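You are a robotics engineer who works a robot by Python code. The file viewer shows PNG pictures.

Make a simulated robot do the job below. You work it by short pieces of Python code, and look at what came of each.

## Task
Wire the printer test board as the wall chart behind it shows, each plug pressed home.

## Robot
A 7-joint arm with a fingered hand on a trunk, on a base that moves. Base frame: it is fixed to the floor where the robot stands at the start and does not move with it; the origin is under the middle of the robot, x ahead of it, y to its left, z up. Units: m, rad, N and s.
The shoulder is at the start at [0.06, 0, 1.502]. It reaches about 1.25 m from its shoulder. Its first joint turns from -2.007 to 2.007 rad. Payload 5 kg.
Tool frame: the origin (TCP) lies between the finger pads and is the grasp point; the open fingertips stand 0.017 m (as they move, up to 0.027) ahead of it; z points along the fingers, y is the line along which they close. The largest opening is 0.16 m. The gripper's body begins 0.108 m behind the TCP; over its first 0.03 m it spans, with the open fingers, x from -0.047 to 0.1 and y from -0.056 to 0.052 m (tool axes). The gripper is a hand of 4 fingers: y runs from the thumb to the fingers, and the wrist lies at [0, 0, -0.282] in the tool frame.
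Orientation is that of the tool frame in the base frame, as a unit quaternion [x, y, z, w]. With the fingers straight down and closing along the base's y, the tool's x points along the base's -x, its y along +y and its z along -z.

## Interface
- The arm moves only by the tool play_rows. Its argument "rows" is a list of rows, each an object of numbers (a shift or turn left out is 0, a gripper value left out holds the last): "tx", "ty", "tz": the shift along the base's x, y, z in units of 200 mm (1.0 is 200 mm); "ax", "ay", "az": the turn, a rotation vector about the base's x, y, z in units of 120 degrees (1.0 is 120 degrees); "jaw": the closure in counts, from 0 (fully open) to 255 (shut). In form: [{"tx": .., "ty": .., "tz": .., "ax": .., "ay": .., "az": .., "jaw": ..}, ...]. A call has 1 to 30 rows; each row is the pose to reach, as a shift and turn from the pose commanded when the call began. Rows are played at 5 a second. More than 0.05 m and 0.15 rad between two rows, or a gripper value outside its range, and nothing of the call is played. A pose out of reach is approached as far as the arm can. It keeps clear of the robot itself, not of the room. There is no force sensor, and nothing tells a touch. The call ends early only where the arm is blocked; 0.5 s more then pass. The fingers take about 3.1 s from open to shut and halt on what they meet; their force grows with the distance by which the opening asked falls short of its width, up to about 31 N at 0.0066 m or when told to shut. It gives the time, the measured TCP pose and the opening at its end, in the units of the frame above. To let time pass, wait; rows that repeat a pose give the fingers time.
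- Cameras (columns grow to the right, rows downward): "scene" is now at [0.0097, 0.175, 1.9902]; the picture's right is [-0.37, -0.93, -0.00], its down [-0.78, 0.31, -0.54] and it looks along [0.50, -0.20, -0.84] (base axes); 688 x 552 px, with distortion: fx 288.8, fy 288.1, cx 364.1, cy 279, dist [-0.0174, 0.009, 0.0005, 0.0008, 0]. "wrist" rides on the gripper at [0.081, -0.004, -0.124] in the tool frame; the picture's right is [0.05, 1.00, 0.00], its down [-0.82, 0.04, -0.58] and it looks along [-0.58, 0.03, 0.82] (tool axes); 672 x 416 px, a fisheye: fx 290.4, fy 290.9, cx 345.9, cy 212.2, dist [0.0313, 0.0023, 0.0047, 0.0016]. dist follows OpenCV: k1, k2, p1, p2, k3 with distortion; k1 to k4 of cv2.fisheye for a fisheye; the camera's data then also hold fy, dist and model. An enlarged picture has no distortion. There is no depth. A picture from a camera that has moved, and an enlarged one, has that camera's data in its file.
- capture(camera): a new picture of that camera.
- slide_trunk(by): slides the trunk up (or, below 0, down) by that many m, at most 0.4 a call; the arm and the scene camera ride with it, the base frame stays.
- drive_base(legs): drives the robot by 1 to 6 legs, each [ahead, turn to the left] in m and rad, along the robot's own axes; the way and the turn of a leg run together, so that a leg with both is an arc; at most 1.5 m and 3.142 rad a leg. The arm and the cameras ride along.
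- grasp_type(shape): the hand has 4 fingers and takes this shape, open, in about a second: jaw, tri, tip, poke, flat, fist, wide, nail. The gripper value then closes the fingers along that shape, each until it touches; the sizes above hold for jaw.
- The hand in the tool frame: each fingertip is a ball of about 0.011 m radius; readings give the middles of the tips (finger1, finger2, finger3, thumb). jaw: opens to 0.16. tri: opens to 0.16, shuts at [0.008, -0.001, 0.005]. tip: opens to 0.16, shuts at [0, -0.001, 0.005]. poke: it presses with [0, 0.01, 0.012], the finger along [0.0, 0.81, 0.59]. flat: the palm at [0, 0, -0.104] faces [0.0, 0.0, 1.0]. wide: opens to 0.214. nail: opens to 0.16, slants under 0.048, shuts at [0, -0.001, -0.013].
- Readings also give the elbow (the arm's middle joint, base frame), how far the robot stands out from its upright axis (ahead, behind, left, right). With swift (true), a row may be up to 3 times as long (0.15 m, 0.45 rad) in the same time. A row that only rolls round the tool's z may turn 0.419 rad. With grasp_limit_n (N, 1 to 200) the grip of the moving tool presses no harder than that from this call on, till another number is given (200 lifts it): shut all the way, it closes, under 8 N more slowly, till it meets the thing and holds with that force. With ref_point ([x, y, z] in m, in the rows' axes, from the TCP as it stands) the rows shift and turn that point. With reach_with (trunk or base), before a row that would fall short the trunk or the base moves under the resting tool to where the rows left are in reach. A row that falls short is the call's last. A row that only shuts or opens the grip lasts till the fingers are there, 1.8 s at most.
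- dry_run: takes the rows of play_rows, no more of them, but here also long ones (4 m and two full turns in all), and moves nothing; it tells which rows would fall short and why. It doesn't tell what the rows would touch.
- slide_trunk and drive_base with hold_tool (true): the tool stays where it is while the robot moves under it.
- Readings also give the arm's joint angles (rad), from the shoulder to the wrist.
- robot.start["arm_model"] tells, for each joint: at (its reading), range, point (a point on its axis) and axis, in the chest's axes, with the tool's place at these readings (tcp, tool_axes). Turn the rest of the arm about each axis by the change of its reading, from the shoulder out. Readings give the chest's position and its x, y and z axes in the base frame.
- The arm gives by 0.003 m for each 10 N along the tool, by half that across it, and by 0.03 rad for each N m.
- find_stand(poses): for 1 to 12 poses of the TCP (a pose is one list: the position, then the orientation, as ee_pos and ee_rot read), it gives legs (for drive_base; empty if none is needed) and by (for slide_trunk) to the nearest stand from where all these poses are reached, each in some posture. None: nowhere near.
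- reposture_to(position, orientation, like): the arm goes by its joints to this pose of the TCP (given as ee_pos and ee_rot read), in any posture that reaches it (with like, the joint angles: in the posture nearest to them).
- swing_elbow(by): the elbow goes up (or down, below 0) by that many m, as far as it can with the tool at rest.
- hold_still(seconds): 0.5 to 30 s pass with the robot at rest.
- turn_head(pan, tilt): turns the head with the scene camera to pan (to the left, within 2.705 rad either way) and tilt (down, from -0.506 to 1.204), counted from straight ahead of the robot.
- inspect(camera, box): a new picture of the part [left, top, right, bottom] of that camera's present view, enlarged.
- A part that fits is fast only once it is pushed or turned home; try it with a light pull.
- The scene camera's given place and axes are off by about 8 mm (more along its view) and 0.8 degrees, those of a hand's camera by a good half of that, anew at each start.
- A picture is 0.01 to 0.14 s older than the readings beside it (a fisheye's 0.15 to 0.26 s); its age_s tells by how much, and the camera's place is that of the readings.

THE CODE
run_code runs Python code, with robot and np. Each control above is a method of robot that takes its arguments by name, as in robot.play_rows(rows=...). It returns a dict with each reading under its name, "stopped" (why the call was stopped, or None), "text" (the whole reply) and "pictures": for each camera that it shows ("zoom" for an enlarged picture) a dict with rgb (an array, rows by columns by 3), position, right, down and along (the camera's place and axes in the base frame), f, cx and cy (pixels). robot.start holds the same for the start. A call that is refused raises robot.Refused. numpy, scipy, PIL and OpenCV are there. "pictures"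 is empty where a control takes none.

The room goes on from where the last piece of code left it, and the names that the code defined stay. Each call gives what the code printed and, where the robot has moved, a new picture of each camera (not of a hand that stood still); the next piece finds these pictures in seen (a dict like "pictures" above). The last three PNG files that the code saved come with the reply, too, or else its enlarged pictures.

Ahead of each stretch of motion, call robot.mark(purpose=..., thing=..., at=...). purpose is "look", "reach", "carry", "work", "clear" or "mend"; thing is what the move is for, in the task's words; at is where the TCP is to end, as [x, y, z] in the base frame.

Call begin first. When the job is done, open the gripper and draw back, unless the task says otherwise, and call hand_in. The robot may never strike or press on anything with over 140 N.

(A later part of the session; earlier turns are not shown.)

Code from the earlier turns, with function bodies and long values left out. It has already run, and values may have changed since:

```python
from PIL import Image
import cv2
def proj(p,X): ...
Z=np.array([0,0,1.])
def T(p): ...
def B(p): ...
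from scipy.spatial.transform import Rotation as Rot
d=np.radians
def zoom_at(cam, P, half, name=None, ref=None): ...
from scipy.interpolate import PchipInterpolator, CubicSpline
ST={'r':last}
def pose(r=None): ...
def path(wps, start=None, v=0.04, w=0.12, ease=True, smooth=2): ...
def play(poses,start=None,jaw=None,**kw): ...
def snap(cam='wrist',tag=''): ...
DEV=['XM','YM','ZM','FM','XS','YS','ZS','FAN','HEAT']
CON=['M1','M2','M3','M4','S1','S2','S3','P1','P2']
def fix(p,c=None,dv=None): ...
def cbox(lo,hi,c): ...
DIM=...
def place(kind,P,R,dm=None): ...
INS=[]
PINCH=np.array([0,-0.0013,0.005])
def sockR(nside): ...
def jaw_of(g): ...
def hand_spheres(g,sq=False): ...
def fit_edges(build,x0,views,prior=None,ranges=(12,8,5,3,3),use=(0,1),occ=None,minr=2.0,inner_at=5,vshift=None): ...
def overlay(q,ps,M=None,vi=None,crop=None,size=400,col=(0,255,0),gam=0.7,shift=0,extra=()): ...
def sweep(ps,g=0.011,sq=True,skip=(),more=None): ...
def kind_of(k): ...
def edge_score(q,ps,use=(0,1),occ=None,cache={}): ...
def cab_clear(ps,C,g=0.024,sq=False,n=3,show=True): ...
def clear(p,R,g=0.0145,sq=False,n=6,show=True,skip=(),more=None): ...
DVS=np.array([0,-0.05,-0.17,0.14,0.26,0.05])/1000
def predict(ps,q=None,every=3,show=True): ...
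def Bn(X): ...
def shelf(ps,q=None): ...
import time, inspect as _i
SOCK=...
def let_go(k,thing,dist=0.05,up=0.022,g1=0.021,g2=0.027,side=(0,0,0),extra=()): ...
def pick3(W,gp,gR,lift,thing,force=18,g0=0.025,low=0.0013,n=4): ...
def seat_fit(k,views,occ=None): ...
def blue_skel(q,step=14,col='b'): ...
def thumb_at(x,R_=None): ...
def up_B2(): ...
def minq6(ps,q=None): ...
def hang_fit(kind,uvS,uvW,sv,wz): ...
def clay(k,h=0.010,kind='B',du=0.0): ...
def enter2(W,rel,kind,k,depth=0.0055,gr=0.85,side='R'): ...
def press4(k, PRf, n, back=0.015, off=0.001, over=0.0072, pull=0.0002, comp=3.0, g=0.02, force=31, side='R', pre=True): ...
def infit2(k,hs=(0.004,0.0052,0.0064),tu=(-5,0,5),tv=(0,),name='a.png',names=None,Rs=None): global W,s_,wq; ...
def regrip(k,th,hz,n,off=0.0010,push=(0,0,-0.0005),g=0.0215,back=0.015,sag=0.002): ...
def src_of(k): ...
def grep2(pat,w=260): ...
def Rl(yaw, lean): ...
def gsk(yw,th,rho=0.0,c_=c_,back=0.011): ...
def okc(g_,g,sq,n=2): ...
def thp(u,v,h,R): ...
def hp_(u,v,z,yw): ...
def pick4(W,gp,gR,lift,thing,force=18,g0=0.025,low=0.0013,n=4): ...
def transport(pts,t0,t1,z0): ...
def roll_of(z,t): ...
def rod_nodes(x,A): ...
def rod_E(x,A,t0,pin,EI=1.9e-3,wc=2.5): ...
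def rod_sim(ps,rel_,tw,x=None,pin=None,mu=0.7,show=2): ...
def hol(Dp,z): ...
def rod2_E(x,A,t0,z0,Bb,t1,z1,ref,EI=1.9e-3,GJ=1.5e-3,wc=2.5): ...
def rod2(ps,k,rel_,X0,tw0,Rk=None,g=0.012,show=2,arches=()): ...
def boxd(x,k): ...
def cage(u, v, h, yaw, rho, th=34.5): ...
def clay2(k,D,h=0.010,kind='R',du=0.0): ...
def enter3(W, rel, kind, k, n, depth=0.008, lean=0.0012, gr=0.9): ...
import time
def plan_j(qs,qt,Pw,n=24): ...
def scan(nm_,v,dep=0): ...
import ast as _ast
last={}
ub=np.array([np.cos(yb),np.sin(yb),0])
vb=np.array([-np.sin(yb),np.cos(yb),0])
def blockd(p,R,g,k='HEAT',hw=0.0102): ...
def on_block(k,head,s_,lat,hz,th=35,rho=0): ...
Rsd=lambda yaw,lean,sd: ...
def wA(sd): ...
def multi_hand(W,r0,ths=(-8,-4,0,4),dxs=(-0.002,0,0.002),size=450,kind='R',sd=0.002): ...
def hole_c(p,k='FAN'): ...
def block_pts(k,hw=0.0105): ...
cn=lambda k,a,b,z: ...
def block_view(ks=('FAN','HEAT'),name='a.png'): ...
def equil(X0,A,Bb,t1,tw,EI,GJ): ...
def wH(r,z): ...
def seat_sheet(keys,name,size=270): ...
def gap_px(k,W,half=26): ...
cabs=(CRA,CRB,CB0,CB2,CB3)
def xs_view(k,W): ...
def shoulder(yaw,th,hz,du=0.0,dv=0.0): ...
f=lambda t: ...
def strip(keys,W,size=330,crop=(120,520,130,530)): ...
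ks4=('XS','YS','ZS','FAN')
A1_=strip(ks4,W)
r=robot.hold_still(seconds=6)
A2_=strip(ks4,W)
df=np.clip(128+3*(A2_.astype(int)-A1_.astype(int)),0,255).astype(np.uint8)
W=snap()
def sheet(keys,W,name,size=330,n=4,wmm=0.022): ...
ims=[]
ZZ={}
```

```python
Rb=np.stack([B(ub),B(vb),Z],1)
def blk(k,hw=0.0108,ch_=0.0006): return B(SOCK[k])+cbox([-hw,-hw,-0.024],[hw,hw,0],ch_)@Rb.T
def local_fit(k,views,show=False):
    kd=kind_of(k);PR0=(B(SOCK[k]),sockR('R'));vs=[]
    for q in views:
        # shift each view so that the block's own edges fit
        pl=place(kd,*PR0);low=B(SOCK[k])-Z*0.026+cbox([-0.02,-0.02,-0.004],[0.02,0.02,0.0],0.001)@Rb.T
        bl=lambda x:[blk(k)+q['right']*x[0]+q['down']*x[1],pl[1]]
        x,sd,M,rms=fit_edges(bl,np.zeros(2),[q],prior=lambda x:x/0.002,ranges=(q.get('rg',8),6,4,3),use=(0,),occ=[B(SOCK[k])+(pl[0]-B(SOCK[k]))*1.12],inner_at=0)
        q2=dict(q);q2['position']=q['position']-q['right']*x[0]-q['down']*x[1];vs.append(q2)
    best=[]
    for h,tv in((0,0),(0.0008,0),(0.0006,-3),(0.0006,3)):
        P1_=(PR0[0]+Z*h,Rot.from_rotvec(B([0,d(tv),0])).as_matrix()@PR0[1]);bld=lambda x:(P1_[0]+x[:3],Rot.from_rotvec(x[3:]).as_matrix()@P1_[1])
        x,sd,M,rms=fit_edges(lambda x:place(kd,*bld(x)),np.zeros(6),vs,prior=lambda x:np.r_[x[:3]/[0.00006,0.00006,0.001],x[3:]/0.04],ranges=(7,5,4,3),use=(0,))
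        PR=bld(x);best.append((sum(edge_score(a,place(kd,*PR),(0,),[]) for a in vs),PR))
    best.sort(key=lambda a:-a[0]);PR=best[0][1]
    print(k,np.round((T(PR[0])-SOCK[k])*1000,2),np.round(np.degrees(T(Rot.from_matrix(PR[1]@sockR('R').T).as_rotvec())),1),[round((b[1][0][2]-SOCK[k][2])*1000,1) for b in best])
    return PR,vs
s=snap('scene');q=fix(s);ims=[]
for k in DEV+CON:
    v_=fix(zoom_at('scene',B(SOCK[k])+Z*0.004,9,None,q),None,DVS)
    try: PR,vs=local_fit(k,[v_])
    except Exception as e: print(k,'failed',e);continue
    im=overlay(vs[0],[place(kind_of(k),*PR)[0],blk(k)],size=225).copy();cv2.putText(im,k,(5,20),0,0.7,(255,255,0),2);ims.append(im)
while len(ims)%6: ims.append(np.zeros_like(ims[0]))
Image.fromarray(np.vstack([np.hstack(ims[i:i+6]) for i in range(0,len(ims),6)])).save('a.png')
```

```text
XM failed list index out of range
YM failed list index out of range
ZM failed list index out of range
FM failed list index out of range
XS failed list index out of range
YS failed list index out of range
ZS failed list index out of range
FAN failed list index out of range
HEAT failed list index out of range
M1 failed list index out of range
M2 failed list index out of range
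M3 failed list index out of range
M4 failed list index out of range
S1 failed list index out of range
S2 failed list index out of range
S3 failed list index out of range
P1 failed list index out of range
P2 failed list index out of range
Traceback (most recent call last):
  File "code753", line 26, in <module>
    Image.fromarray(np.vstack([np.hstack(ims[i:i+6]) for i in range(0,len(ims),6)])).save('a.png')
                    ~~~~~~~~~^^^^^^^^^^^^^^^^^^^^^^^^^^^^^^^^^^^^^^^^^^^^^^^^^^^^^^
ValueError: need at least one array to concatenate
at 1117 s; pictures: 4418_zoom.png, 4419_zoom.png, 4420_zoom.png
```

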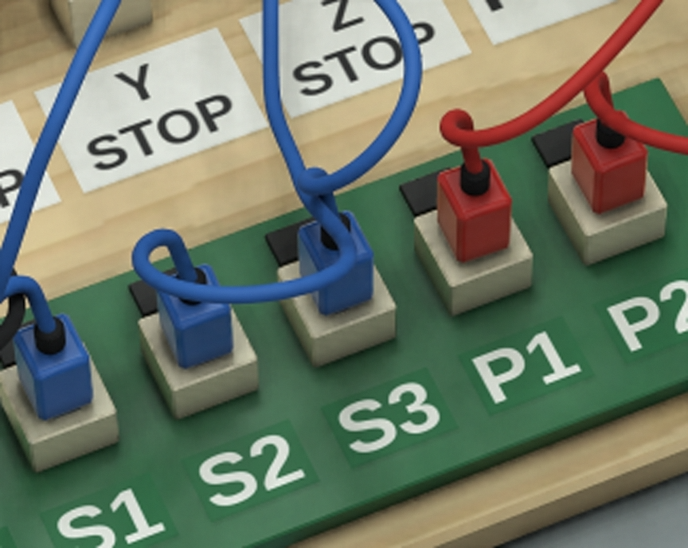

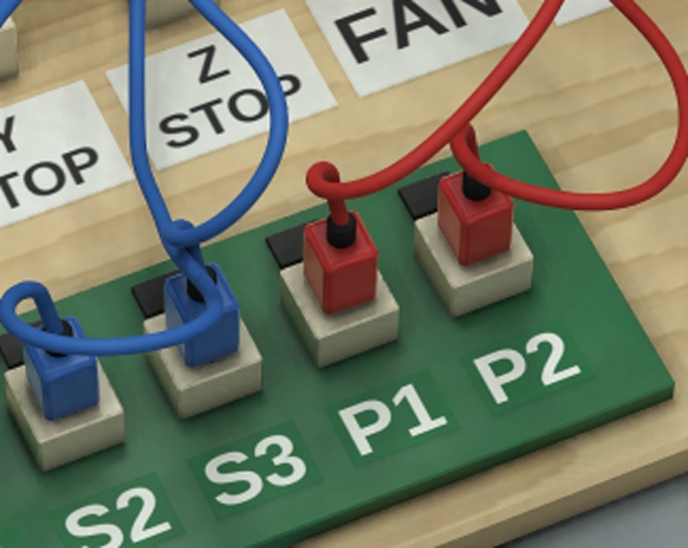

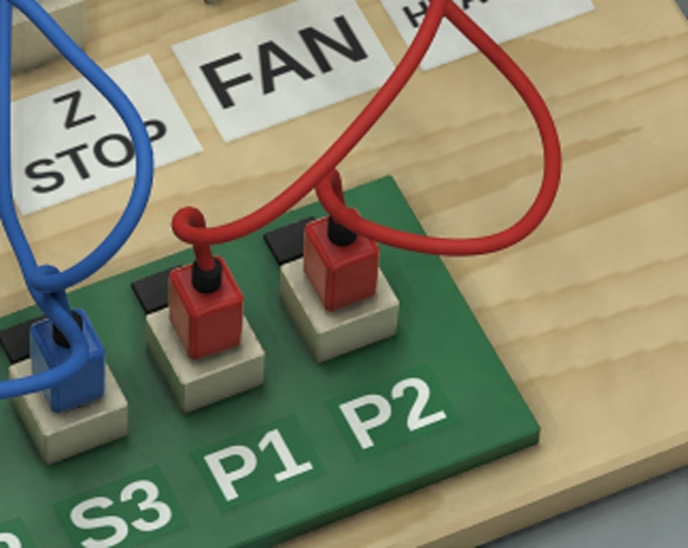

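```python
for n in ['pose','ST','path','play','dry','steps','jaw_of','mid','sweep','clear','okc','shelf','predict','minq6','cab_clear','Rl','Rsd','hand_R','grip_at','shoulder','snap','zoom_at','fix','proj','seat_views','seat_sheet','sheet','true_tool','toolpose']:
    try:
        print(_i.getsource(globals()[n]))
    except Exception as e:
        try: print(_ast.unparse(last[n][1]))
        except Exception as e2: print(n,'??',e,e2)
print({k:np.round(v,4).tolist() for k,v in SOCK.items()})
```

```text
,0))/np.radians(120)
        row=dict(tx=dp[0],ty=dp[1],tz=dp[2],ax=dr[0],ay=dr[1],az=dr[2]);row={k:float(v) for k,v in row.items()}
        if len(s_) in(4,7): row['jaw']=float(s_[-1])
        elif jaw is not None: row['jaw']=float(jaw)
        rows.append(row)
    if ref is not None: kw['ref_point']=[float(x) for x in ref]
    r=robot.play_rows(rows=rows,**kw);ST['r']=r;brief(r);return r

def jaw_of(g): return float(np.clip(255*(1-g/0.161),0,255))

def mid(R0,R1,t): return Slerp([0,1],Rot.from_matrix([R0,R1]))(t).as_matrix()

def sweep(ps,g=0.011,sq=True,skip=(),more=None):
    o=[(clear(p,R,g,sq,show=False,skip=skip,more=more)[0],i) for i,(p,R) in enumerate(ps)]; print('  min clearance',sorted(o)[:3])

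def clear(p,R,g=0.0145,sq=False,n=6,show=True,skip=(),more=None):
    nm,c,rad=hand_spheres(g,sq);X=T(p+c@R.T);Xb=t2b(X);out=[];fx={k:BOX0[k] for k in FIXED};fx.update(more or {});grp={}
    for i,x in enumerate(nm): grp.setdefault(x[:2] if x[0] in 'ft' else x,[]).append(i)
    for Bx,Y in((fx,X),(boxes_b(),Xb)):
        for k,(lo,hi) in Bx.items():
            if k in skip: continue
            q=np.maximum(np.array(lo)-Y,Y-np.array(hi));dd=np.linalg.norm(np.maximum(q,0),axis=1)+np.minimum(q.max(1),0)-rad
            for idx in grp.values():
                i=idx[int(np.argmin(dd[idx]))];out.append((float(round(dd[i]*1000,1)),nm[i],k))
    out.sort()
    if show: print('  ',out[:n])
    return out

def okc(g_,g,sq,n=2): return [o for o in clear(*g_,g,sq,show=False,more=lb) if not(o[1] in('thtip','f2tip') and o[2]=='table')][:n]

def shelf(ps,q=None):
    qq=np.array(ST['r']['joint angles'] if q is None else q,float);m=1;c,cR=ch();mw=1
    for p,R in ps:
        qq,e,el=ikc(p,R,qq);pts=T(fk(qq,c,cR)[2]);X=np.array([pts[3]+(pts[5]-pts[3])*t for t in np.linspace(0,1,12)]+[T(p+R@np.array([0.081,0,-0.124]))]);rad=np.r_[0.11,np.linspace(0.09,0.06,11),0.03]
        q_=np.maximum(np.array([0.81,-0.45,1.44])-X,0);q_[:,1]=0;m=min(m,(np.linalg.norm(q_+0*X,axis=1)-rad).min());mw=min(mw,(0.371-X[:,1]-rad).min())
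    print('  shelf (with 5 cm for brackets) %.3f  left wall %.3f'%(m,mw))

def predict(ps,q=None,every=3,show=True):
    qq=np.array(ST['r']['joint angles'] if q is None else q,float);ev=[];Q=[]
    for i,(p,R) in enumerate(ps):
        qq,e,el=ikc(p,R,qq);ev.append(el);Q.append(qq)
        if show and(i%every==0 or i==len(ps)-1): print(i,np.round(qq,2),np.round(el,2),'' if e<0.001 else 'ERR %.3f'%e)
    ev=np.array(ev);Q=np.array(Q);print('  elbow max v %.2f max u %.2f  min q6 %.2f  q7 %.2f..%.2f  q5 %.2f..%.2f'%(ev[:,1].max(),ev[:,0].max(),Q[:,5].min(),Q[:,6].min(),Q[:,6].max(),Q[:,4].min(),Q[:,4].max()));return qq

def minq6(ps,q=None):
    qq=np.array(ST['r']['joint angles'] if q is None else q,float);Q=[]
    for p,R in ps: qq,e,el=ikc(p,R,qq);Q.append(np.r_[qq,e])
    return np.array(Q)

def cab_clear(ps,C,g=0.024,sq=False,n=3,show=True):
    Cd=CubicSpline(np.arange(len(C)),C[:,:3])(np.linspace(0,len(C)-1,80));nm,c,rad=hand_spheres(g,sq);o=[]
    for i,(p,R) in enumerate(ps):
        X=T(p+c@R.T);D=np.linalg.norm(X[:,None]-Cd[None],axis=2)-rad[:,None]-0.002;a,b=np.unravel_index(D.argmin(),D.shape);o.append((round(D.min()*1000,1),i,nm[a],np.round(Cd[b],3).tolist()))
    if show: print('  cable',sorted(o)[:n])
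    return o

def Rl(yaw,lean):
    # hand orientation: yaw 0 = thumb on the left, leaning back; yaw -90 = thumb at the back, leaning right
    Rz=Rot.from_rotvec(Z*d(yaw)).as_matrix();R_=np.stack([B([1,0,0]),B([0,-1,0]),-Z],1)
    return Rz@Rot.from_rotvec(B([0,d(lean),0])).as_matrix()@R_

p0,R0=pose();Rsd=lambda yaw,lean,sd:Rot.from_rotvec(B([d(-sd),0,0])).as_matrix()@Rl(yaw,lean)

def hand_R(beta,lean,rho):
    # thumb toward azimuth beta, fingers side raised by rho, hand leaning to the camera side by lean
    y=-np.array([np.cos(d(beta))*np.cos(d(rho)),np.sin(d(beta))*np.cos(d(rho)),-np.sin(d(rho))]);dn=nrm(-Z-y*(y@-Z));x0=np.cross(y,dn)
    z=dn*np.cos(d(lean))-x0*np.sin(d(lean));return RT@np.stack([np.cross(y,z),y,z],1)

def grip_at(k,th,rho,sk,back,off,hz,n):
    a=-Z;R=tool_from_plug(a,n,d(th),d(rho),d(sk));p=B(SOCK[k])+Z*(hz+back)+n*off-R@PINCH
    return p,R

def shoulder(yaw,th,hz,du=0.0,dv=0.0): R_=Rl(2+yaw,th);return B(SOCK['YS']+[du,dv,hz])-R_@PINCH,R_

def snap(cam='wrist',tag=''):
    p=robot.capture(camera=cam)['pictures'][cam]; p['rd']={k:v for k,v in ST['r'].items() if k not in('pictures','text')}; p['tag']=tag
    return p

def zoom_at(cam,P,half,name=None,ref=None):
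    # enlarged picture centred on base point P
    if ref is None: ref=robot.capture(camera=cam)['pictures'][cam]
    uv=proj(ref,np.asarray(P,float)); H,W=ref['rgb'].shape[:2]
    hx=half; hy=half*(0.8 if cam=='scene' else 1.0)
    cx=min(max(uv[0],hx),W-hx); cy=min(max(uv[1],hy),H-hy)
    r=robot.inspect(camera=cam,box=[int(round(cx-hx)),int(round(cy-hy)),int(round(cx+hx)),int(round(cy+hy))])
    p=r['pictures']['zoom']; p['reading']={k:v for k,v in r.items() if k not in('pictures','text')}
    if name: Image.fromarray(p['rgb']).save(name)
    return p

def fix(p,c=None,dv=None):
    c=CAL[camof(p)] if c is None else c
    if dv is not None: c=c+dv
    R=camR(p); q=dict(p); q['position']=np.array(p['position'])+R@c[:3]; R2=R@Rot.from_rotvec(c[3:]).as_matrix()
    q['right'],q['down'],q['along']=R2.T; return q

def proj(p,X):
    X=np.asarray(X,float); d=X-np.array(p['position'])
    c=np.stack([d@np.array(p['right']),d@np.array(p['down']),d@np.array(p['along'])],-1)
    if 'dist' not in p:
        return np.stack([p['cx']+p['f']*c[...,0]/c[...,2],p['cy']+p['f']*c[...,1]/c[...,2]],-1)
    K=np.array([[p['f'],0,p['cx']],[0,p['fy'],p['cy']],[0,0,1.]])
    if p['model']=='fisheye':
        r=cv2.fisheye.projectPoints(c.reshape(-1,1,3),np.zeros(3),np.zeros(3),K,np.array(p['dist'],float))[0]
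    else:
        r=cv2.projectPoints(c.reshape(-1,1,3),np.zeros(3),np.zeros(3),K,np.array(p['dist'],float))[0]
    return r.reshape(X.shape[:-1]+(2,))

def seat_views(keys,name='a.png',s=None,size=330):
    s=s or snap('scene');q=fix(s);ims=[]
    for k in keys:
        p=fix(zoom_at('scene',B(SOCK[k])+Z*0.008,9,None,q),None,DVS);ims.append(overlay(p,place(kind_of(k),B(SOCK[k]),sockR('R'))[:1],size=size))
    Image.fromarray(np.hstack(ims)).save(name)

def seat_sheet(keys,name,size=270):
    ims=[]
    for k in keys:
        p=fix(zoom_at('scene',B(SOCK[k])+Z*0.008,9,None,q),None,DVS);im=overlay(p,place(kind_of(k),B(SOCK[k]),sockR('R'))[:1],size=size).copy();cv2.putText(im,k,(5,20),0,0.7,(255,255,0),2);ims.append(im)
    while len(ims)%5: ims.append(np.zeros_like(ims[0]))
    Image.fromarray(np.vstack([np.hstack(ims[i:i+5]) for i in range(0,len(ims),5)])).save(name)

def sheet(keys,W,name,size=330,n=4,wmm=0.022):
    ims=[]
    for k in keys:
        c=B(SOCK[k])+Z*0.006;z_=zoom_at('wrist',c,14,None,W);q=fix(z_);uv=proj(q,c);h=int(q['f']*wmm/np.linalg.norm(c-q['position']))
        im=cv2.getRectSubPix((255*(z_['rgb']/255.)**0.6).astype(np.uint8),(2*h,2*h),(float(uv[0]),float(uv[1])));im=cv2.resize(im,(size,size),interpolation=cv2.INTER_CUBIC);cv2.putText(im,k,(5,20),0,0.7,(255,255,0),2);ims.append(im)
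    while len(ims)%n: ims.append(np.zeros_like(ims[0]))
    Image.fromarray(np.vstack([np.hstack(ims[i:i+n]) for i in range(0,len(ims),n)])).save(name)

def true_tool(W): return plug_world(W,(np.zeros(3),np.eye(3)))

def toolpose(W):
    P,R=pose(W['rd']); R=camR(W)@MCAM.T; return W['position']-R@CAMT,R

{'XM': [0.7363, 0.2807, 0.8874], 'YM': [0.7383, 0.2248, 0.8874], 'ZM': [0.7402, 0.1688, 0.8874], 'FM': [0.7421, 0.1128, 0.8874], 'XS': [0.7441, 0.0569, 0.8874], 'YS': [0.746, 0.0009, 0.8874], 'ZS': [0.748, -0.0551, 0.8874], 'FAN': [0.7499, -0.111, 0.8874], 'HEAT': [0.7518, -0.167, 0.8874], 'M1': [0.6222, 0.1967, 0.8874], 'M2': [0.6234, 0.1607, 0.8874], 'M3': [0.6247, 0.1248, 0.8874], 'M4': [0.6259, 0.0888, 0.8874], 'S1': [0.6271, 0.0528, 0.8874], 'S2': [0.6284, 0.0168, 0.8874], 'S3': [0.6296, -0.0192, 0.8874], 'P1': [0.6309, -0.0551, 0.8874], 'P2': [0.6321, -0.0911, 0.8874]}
at 1117 s; pictures: none, as the robot has not moved
```

```python
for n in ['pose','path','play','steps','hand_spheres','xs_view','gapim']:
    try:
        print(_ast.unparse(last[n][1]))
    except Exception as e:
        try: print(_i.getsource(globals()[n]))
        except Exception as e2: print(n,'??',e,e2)
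print(PINCH, ST.keys())
s=snap('scene');q=fix(s)
z_=zoom_at('scene',B([0.69,0.05,0.89]),110,'a.png',q)
seat_sheet(['XM','YM','ZM','FM','M1','M2','M3','M4','S1','S2','S3','P1','P2','FAN','HEAT'],'b.png')
W=snap('wrist');Image.fromarray(W['rgb']).save('c.png')
```

```text
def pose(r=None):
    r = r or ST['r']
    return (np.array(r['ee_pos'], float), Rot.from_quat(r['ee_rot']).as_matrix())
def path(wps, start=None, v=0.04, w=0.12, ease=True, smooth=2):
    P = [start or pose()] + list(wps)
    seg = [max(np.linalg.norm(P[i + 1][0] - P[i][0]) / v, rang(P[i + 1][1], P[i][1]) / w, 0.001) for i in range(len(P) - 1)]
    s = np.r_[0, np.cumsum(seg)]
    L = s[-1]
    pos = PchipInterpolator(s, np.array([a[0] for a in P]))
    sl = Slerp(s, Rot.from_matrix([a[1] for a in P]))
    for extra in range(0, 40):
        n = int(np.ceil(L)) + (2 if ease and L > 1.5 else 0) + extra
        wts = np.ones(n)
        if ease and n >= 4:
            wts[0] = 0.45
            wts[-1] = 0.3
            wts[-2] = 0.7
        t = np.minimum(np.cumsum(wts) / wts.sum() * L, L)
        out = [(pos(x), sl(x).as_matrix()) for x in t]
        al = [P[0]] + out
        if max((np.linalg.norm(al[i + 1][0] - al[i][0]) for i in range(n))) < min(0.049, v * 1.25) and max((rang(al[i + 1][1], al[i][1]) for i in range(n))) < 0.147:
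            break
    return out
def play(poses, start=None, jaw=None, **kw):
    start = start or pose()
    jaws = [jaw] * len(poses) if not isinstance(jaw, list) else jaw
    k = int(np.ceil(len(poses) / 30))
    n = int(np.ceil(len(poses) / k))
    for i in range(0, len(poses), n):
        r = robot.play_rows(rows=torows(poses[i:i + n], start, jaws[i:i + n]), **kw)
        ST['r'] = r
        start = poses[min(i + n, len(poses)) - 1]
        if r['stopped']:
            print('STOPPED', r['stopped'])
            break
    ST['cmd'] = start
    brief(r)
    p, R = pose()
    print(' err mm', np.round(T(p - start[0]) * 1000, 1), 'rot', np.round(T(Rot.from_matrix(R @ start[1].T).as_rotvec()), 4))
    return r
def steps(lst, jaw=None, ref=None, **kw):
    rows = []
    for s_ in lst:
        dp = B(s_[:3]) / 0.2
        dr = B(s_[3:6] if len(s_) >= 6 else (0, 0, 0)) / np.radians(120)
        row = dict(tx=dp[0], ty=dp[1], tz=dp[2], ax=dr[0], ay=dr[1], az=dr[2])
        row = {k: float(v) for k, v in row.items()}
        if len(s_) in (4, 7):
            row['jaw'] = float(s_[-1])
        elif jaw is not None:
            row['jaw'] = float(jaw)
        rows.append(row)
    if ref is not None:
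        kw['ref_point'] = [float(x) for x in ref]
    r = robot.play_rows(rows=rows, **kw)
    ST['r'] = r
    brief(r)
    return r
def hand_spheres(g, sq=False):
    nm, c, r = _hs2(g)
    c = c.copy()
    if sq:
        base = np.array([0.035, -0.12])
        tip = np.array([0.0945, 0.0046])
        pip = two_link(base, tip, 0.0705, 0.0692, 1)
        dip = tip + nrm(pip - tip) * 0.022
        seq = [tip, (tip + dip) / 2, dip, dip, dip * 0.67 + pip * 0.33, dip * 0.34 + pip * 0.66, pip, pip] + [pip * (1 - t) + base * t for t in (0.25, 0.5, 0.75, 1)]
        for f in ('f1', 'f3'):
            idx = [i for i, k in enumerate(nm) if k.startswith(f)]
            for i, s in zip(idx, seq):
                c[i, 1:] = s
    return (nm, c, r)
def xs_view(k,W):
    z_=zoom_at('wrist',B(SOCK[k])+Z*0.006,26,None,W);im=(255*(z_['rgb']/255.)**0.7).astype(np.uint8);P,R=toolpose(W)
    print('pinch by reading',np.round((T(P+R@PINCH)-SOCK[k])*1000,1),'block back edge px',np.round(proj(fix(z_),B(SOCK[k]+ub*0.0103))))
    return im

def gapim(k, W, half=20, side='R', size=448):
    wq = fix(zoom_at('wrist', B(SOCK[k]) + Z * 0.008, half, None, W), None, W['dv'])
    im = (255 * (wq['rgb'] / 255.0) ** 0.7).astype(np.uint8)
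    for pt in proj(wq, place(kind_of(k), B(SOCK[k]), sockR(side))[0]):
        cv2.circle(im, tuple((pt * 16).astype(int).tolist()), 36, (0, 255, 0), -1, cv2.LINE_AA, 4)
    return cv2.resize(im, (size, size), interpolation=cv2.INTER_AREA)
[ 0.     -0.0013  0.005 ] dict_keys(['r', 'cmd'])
at 1117 s; pictures: a.png, b.png, c.png
```

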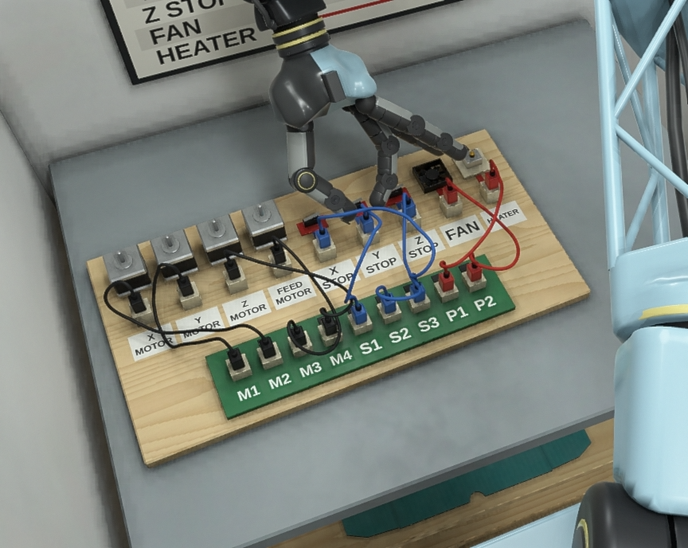

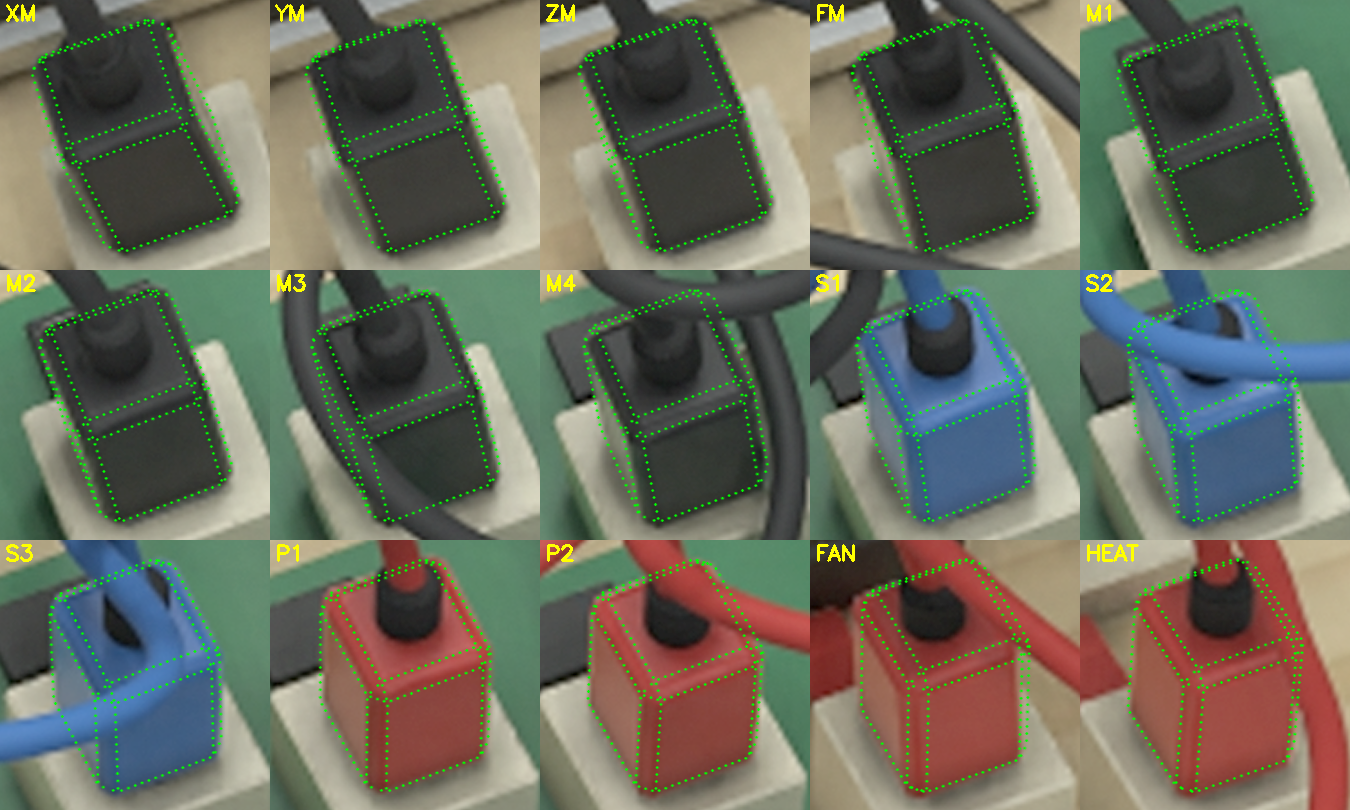

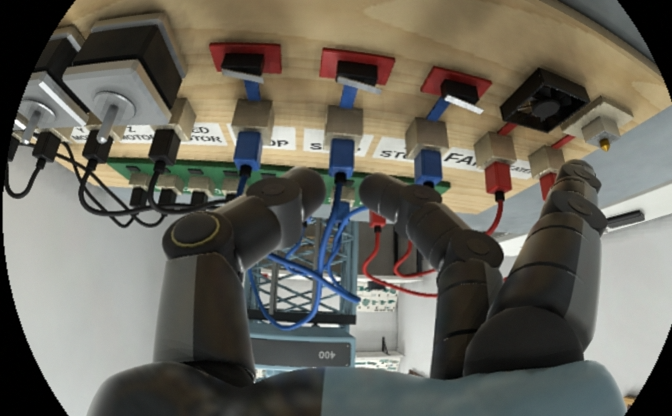

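```python
sheet(['XM','YM','ZM','FM','XS','YS','ZS','FAN','HEAT','M1','M2','M3'],W,'a.png')
Image.fromarray(xs_view('FAN',W)).save('b.png')
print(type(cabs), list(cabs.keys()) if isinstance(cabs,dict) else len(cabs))
for n in ['fit_cable','blue_skel','block_pts','strip','place','boxes_b','ikc','ch']:
    try: print(_ast.unparse(last[n][1]))
    except Exception as e: print(n,'??',e)
```

```text
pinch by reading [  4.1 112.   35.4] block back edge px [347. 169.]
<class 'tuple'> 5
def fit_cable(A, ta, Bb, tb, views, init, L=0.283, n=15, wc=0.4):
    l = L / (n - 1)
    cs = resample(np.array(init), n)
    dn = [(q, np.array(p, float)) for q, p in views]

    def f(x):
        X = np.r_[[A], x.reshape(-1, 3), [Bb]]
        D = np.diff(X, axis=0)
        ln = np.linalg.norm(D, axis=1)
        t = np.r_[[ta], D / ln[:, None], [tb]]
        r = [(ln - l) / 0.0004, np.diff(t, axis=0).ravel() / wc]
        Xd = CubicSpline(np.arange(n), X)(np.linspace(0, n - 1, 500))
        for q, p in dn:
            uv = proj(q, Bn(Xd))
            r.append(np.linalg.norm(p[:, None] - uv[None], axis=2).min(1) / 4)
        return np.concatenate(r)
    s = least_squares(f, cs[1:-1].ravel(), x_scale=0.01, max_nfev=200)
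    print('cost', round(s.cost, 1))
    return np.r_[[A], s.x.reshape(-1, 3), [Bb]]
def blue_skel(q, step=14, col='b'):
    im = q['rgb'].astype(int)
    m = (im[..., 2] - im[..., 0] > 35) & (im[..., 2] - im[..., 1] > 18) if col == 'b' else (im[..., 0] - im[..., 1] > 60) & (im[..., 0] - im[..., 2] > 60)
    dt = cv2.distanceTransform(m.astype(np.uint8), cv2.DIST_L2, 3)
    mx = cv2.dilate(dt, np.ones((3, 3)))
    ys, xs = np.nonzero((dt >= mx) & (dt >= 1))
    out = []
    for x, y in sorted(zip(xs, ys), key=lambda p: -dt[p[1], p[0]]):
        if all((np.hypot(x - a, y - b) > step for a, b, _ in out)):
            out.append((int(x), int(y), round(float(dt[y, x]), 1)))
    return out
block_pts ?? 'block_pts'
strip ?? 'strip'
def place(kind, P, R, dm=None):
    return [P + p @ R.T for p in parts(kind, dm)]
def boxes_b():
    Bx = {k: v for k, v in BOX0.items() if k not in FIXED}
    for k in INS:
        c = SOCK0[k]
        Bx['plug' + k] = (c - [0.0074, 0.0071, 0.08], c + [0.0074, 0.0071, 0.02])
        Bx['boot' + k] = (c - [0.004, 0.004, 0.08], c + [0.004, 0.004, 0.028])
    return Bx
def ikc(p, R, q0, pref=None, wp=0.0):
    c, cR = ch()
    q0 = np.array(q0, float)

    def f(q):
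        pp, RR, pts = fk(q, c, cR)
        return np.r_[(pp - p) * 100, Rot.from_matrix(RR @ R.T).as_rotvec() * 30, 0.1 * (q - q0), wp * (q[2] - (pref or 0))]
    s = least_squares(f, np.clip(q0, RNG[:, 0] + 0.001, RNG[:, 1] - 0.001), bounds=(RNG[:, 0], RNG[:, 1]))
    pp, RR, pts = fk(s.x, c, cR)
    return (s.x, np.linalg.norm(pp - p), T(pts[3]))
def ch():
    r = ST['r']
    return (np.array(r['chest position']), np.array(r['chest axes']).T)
at 1117 s; pictures: a.png, b.png
```

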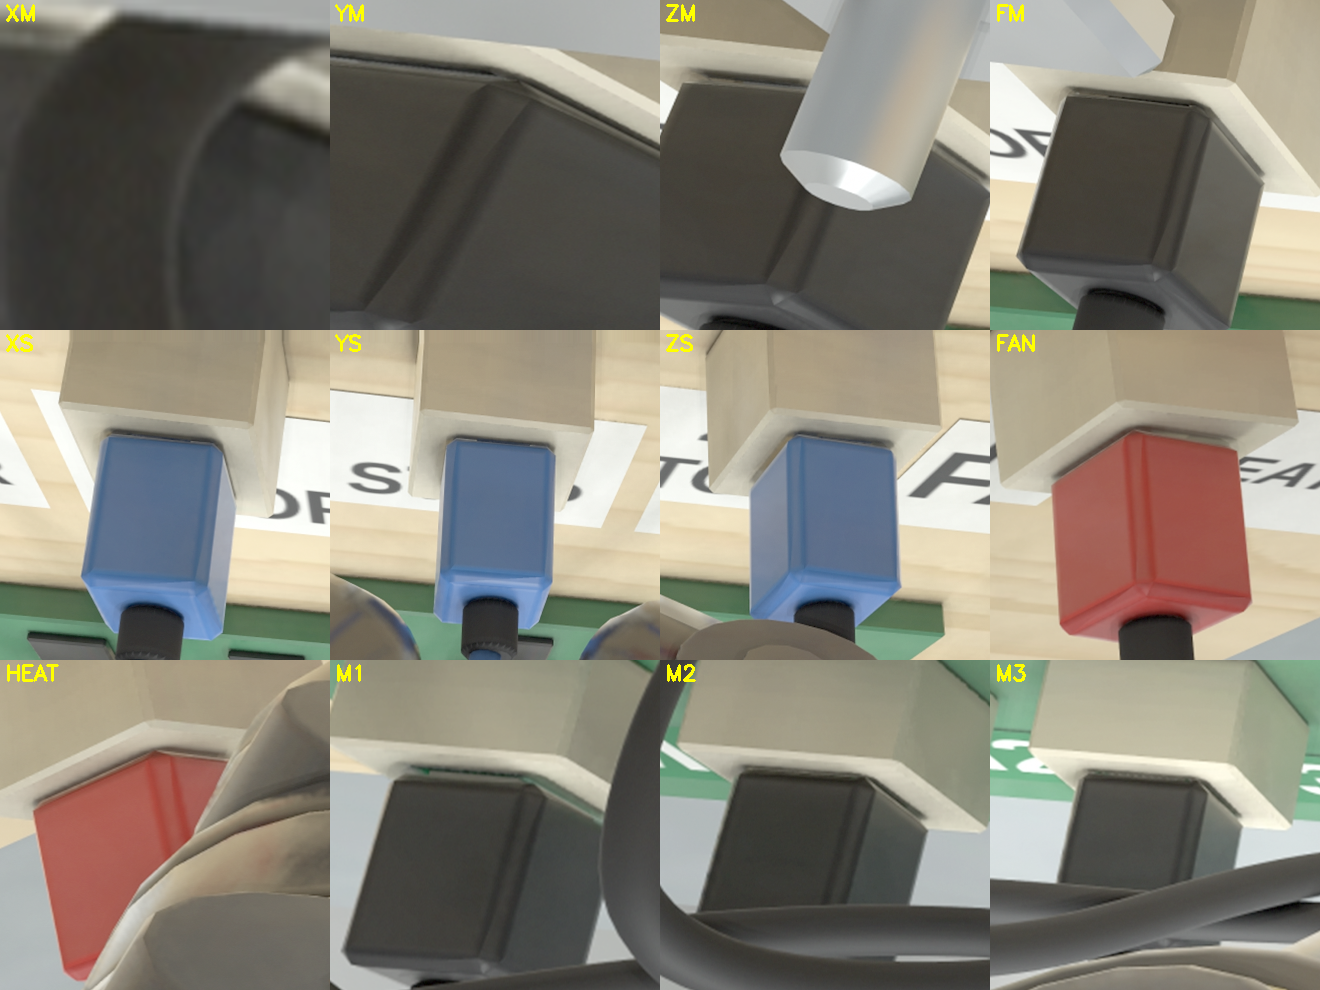

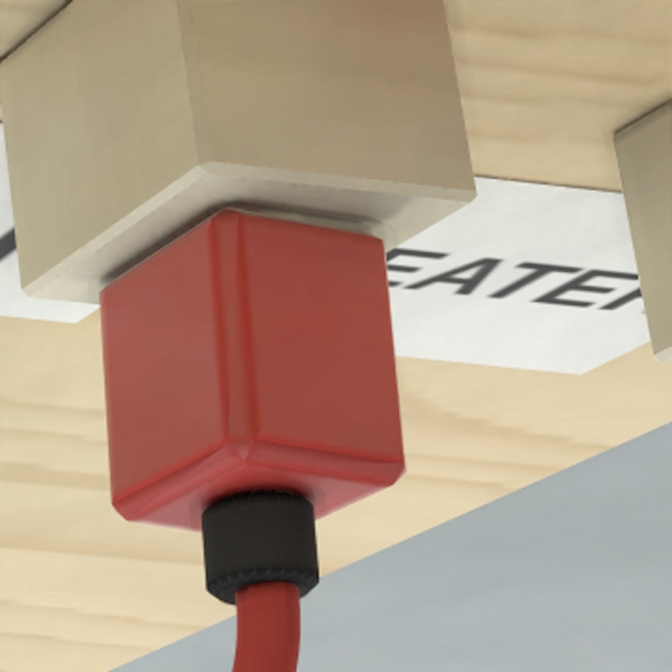

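```python
z_=fix(zoom_at('scene',B([0.69,-0.05,0.92]),60,None,q),None,DVS)
im=z_['rgb'].copy()
for C in cabs:
    Cd=CubicSpline(np.arange(len(C)),C[:,:3])(np.linspace(0,len(C)-1,40))
    for pt in proj(z_,B(Cd) if False else Bn(Cd)): cv2.circle(im,(int(pt[0]),int(pt[1])),2,(0,255,0),-1)
Image.fromarray(im).save('a.png')
wq=fix(W);im=cv2.resize(W['rgb'],None,fx=2,fy=2)
for C in cabs:
    Cd=CubicSpline(np.arange(len(C)),C[:,:3])(np.linspace(0,len(C)-1,40))
    for pt in proj(wq,Bn(Cd)): cv2.circle(im,(int(2*pt[0]),int(2*pt[1])),2,(0,255,0),-1)
Image.fromarray(im).save('b.png')
for C in cabs: print(np.round(C[[0,1,2,3,7,-4,-3,-2,-1],:3],3).tolist())
def sh(k,yaw,th,hz,du=0.0,dv=0.0): R_=Rl(2+yaw,th);return B(SOCK[k]+[du,dv,hz])-R_@PINCH,R_
print(INS)
for yaw in (-10,0,6,15):
  for th in (25,30,38):
    g_=sh('FAN',yaw,th,0.026)
    o=[x for x in clear(*g_,0.0065,True,show=False,skip=('plugFAN','bootFAN'))][:2]
    oc=[min(cab_clear([g_],C,0.0065,sq,show=False)[0][:3:2] for sq in (False,True)) for C in cabs[:3]]
    print(yaw,th,o,oc)
```

```text
[[0.631, -0.055, 0.913], [0.627, -0.059, 0.933], [0.621, -0.068, 0.95], [0.617, -0.083, 0.963], [0.656, -0.143, 0.984], [0.731, -0.152, 0.966], [0.743, -0.159, 0.951], [0.749, -0.165, 0.933], [0.752, -0.167, 0.913]]
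[[0.632, -0.091, 0.913], [0.632, -0.087, 0.931], [0.622, -0.081, 0.944], [0.605, -0.084, 0.949], [0.616, -0.137, 0.948], [0.716, -0.116, 0.944], [0.733, -0.11, 0.941], [0.747, -0.108, 0.931], [0.75, -0.111, 0.913]]
[[0.627, 0.053, 0.913], [0.63, 0.057, 0.93], [0.622, 0.064, 0.944], [0.615, 0.07, 0.959], [0.642, 0.042, 1.012], [0.723, 0.007, 0.959], [0.735, 0.005, 0.946], [0.743, 0.003, 0.931], [0.746, 0.001, 0.913]]
[[0.628, 0.017, 0.913], [0.629, 0.023, 0.93], [0.62, 0.028, 0.944], [0.606, 0.026, 0.955], [0.624, -0.022, 0.979], [0.724, -0.043, 0.956], [0.737, -0.046, 0.945], [0.746, -0.051, 0.931], [0.748, -0.055, 0.913]]
[[0.63, -0.019, 0.913], [0.63, -0.015, 0.931], [0.621, -0.017, 0.946], [0.615, -0.024, 0.961], [0.659, -0.02, 0.997], [0.725, 0.047, 0.957], [0.737, 0.055, 0.947], [0.744, 0.059, 0.931], [0.744, 0.057, 0.913]]
['M1', 'YM', 'M2', 'XM', 'M3', 'FM', 'M4', 'ZM', 'S1', 'YS', 'S2', 'ZS', 'S3', 'XS', 'P1', 'P2', 'FAN', 'HEAT']
-10 25 [(13.9, 'f2dip', 'bootHEAT'), (14.3, 'thtip', 'FAN')] [(np.float64(3.2), 'f2m'), (np.float64(-0.1), 'thtip'), (np.float64(60.8), 'thpip')]
-10 30 [(13.4, 'f2dip', 'bootHEAT'), (14.3, 'thtip', 'FAN')] [(np.float64(5.4), 'f2m'), (np.float64(-0.1), 'thtip'), (np.float64(62.6), 'thpip')]
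-10 38 [(12.7, 'f2dip', 'bootHEAT'), (13.6, 'f2dip', 'plugHEAT')] [(np.float64(7.3), 'f2m'), (np.float64(-0.1), 'thtip'), (np.float64(65.2), 'thpip')]
0 25 [(14.4, 'thtip', 'FAN'), (14.8, 'f2tip', 'FAN')] [(np.float64(9.5), 'f2m'), (np.float64(0.0), 'thtip'), (np.float64(54.2), 'thpip')]
0 30 [(14.3, 'thtip', 'FAN'), (14.8, 'f2tip', 'FAN')] [(np.float64(11.1), 'f2m'), (np.float64(0.1), 'thtip'), (np.float64(55.1), 'thpip')]
0 38 [(14.3, 'thtip', 'FAN'), (14.9, 'f2tip', 'FAN')] [(np.float64(13.7), 'f2m'), (np.float64(0.1), 'thtip'), (np.float64(56.5), 'thpip')]
6 25 [(14.0, 'thdip', 'bootZS'), (14.4, 'thtip', 'FAN')] [(np.float64(13.1), 'f2m'), (np.float64(0.1), 'thtip'), (np.float64(51.0), 'thpip')]
6 30 [(13.6, 'thdip', 'bootZS'), (14.3, 'thtip', 'FAN')] [(np.float64(14.9), 'f2m'), (np.float64(0.1), 'thtip'), (np.float64(51.3), 'thpip')]
6 38 [(13.2, 'thdip', 'bootZS'), (14.1, 'thdip', 'plugZS')] [(np.float64(16.3), 'f2dip'), (np.float64(0.2), 'thtip'), (np.float64(51.9), 'thpip')]
15 25 [(12.5, 'thdip', 'bootZS'), (14.3, 'thtip', 'FAN')] [(np.float64(16.9), 'f2dip'), (np.float64(0.3), 'thtip'), (np.float64(46.7), 'thpip')]
15 30 [(11.7, 'thdip', 'bootZS'), (13.7, 'f1tip', 'heat2')] [(np.float64(18.0), 'f2dip'), (np.float64(0.3), 'thtip'), (np.float64(46.1), 'thpip')]
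15 38 [(10.6, 'thdip', 'bootZS'), (12.1, 'f1tip', 'heat2')] [(np.float64(19.7), 'f2dip'), (np.float64(0.3), 'thtip'), (np.float64(45.4), 'thpip')]
at 1117 s; pictures: a.png, b.png
```

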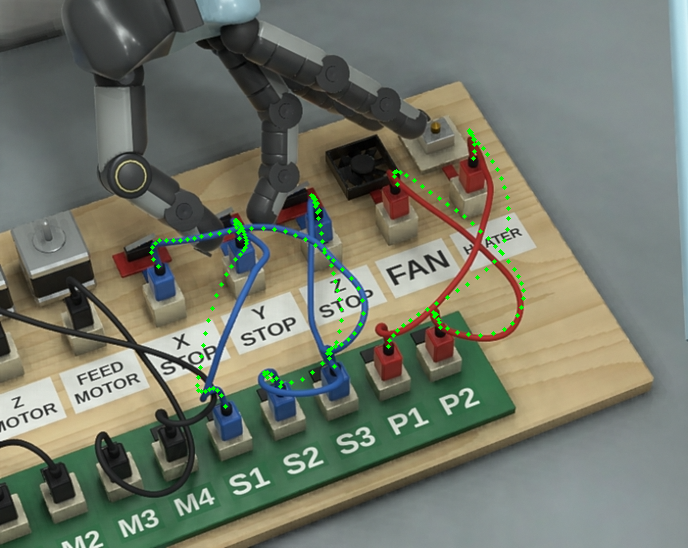

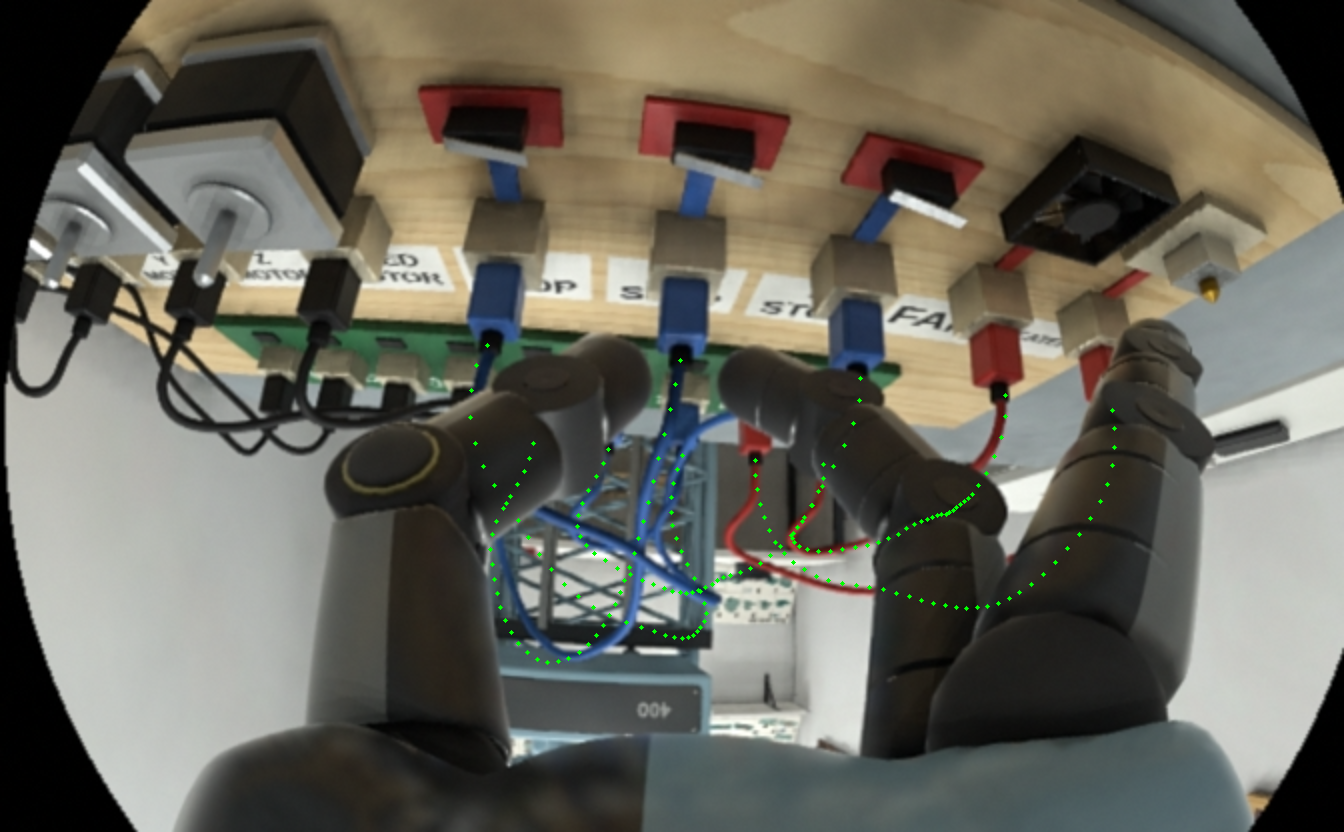

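```python
p0,R0=pose()
def plan_fan(th=33,ub_=0.040,hb=0.055):
    w1=sh('YS',5,th+2,hb-0.003,ub_-0.003,-0.004)
    w2=sh('FAN',4,th,hb,ub_,0.02)
    w3=sh('FAN',4,th,0.040,0.020,0.0)
    return path([w1,w2,w3],v=0.03)
ps=plan_fan()
print(len(ps))
sweep(ps,0.016,False)
for C in cabs: cab_clear(ps[1:],C,0.016,False,n=2)
predict(ps,every=4);shelf(ps)
nm,c,rad=hand_spheres(0.016,False)
for g_ in (ps[0],ps[-1],sh('FAN',4,33,0.026)):
    X=T(g_[0]+c@g_[1].T);print({n_:np.round(x,3).tolist() for n_,x in zip(nm,X) if n_.endswith('tip') or n_.endswith('pip')})
print(ST['r']['text'][:1200])
```

```text
8
  min clearance [((12.3, 'thtip', 'bootFAN'), 7), ((13.7, 'thtip', 'bootYS'), 0), ((19.9, 'f2tip', 'bootFAN'), 6)]
  cable [(np.float64(23.8), 6, 'f2dip', [0.747, -0.163, 0.941]), (np.float64(31.5), 5, 'f2dip', [0.746, -0.162, 0.944])]
  cable [(np.float64(11.0), 6, 'thtip', [0.75, -0.109, 0.925]), (np.float64(18.8), 5, 'thtip', [0.75, -0.109, 0.925])]
  cable [(np.float64(26.9), 0, 'thtip', [0.743, 0.003, 0.931]), (np.float64(28.1), 1, 'thtip', [0.744, 0.003, 0.927])]
  cable [(np.float64(26.2), 6, 'thdip', [0.746, -0.051, 0.931]), (np.float64(28.8), 5, 'thtip', [0.748, -0.054, 0.921])]
  cable [(np.float64(41.0), 0, 'thdip', [0.741, 0.057, 0.941]), (np.float64(54.3), 1, 'thdip', [0.739, 0.056, 0.944])]
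0 [ 0.51  1.3   0.98  1.39  2.32 -1.64 -1.1 ] [ 0.59 -0.21  1.36] 
4 [ 0.61  1.27  0.97  1.36  2.28 -1.63 -1.19] [ 0.57 -0.24  1.38] 
7 [ 0.67  1.26  0.96  1.42  2.25 -1.59 -1.2 ] [ 0.55 -0.27  1.38] 
  elbow max v -0.21 max u 0.59  min q6 -1.64  q7 -1.21..-1.10  q5 2.25..2.32
  shelf (with 5 cm for brackets) 0.085  left wall 0.287
{'thtip': [0.765, 0.022, 0.93], 'thpip': [0.794, 0.061, 0.968], 'f2tip': [0.769, -0.018, 0.928], 'f2pip': [0.81, -0.046, 0.97], 'f1tip': [0.819, -0.118, 0.926], 'f1pip': [0.843, -0.063, 0.961], 'f3tip': [0.772, -0.124, 0.963], 'f3pip': [0.796, -0.069, 0.997]}
{'thtip': [0.768, -0.091, 0.928], 'thpip': [0.796, -0.052, 0.969], 'f2tip': [0.771, -0.131, 0.927], 'f2pip': [0.809, -0.16, 0.971], 'f1tip': [0.819, -0.232, 0.927], 'f1pip': [0.842, -0.178, 0.964], 'f3tip': [0.769, -0.238, 0.96], 'f3pip': [0.792, -0.183, 0.997]}
{'thtip': [0.748, -0.091, 0.914], 'thpip': [0.776, -0.052, 0.955], 'f2tip': [0.751, -0.131, 0.913], 'f2pip': [0.789, -0.16, 0.957], 'f1tip': [0.799, -0.232, 0.913], 'f1pip': [0.822, -0.178, 0.95], 'f3tip': [0.749, -0.238, 0.946], 'f3pip': [0.772, -0.183, 0.983]}
clock: 1110.7
ee_pos: [0.7444, -0.1441, 0.9253]
ee_rot: [0.944, -0.025, -0.328, -0.009]
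finger_gap: 0.0156
shape: tip
fingertips: [[0.0295, 0.125, -0.0158], [-0.0002, 0.0193, 0.0067], [-0.0297, 0.1235, -0.0151], [0.0002, -0.0213, 0.0043]]
joint angles: [0.518, 1.304, 0.969, 1.412, 2.321, -1.635, -1.087]
elbow: [0.5441, -0.3189, 1.3586]
joints allow a turn about the tool's z of: [4.363, -2.094]
trunk travel left (down, up): [-0.608, 0.382]
robot x, y, heading: [0.0905, -0.0178, -0.194]
stands out: [0.907, 0.31, 0.35, 0.35]
chest position: [0.0895, -0.0166, 1.2528]
chest axes: [[0.9822, -0.1877, -0.0002], [0.1877, 0.9822, 0.0], [0.0002, -0.0001, 1.0]]
head pan, tilt: [-0.379, 1.004]
at 1117 s; pictures: none, as the robot has not moved
```

```python
robot.mark(purpose='reach',thing='FAN plug',at=[float(x) for x in sh('FAN',4,33,0.034)[0]])
r=play(ps,jaw=jaw_of(0.014))
W=snap('wrist');Image.fromarray(xs_view('FAN',W)).save('a.png')
z_=fix(zoom_at('wrist',B(SOCK['FAN'])+Z*0.025,70,None,W));im=(255*(z_['rgb']/255.)**0.7).astype(np.uint8)
for pt in proj(z_,place(kind_of('FAN'),B(SOCK['FAN']),sockR('R'))[0]): cv2.circle(im,(int(pt[0]),int(pt[1])),1,(0,255,0),-1)
Image.fromarray(im).save('b.png')
z2=zoom_at('scene',B(SOCK['FAN'])+Z*0.025,30,'c.png')
```

```text
t 1118.6 stop None uvz [ 0.7711 -0.1122  0.9324] gap 0.0135 q [0.674, 1.264, 0.965, 1.424, 2.253, -1.587, -1.203] elbow [ 0.55 -0.27  1.38] chest z 1.2528
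 err mm [-1.7 -0.2  0.8] rot [ 0.0062 -0.0006  0.002 ]
pinch by reading [19.4 -0.1 42. ] block back edge px [343. 148.]
at 1119 s; pictures: scene, wrist, a.png, b.png, c.png
```

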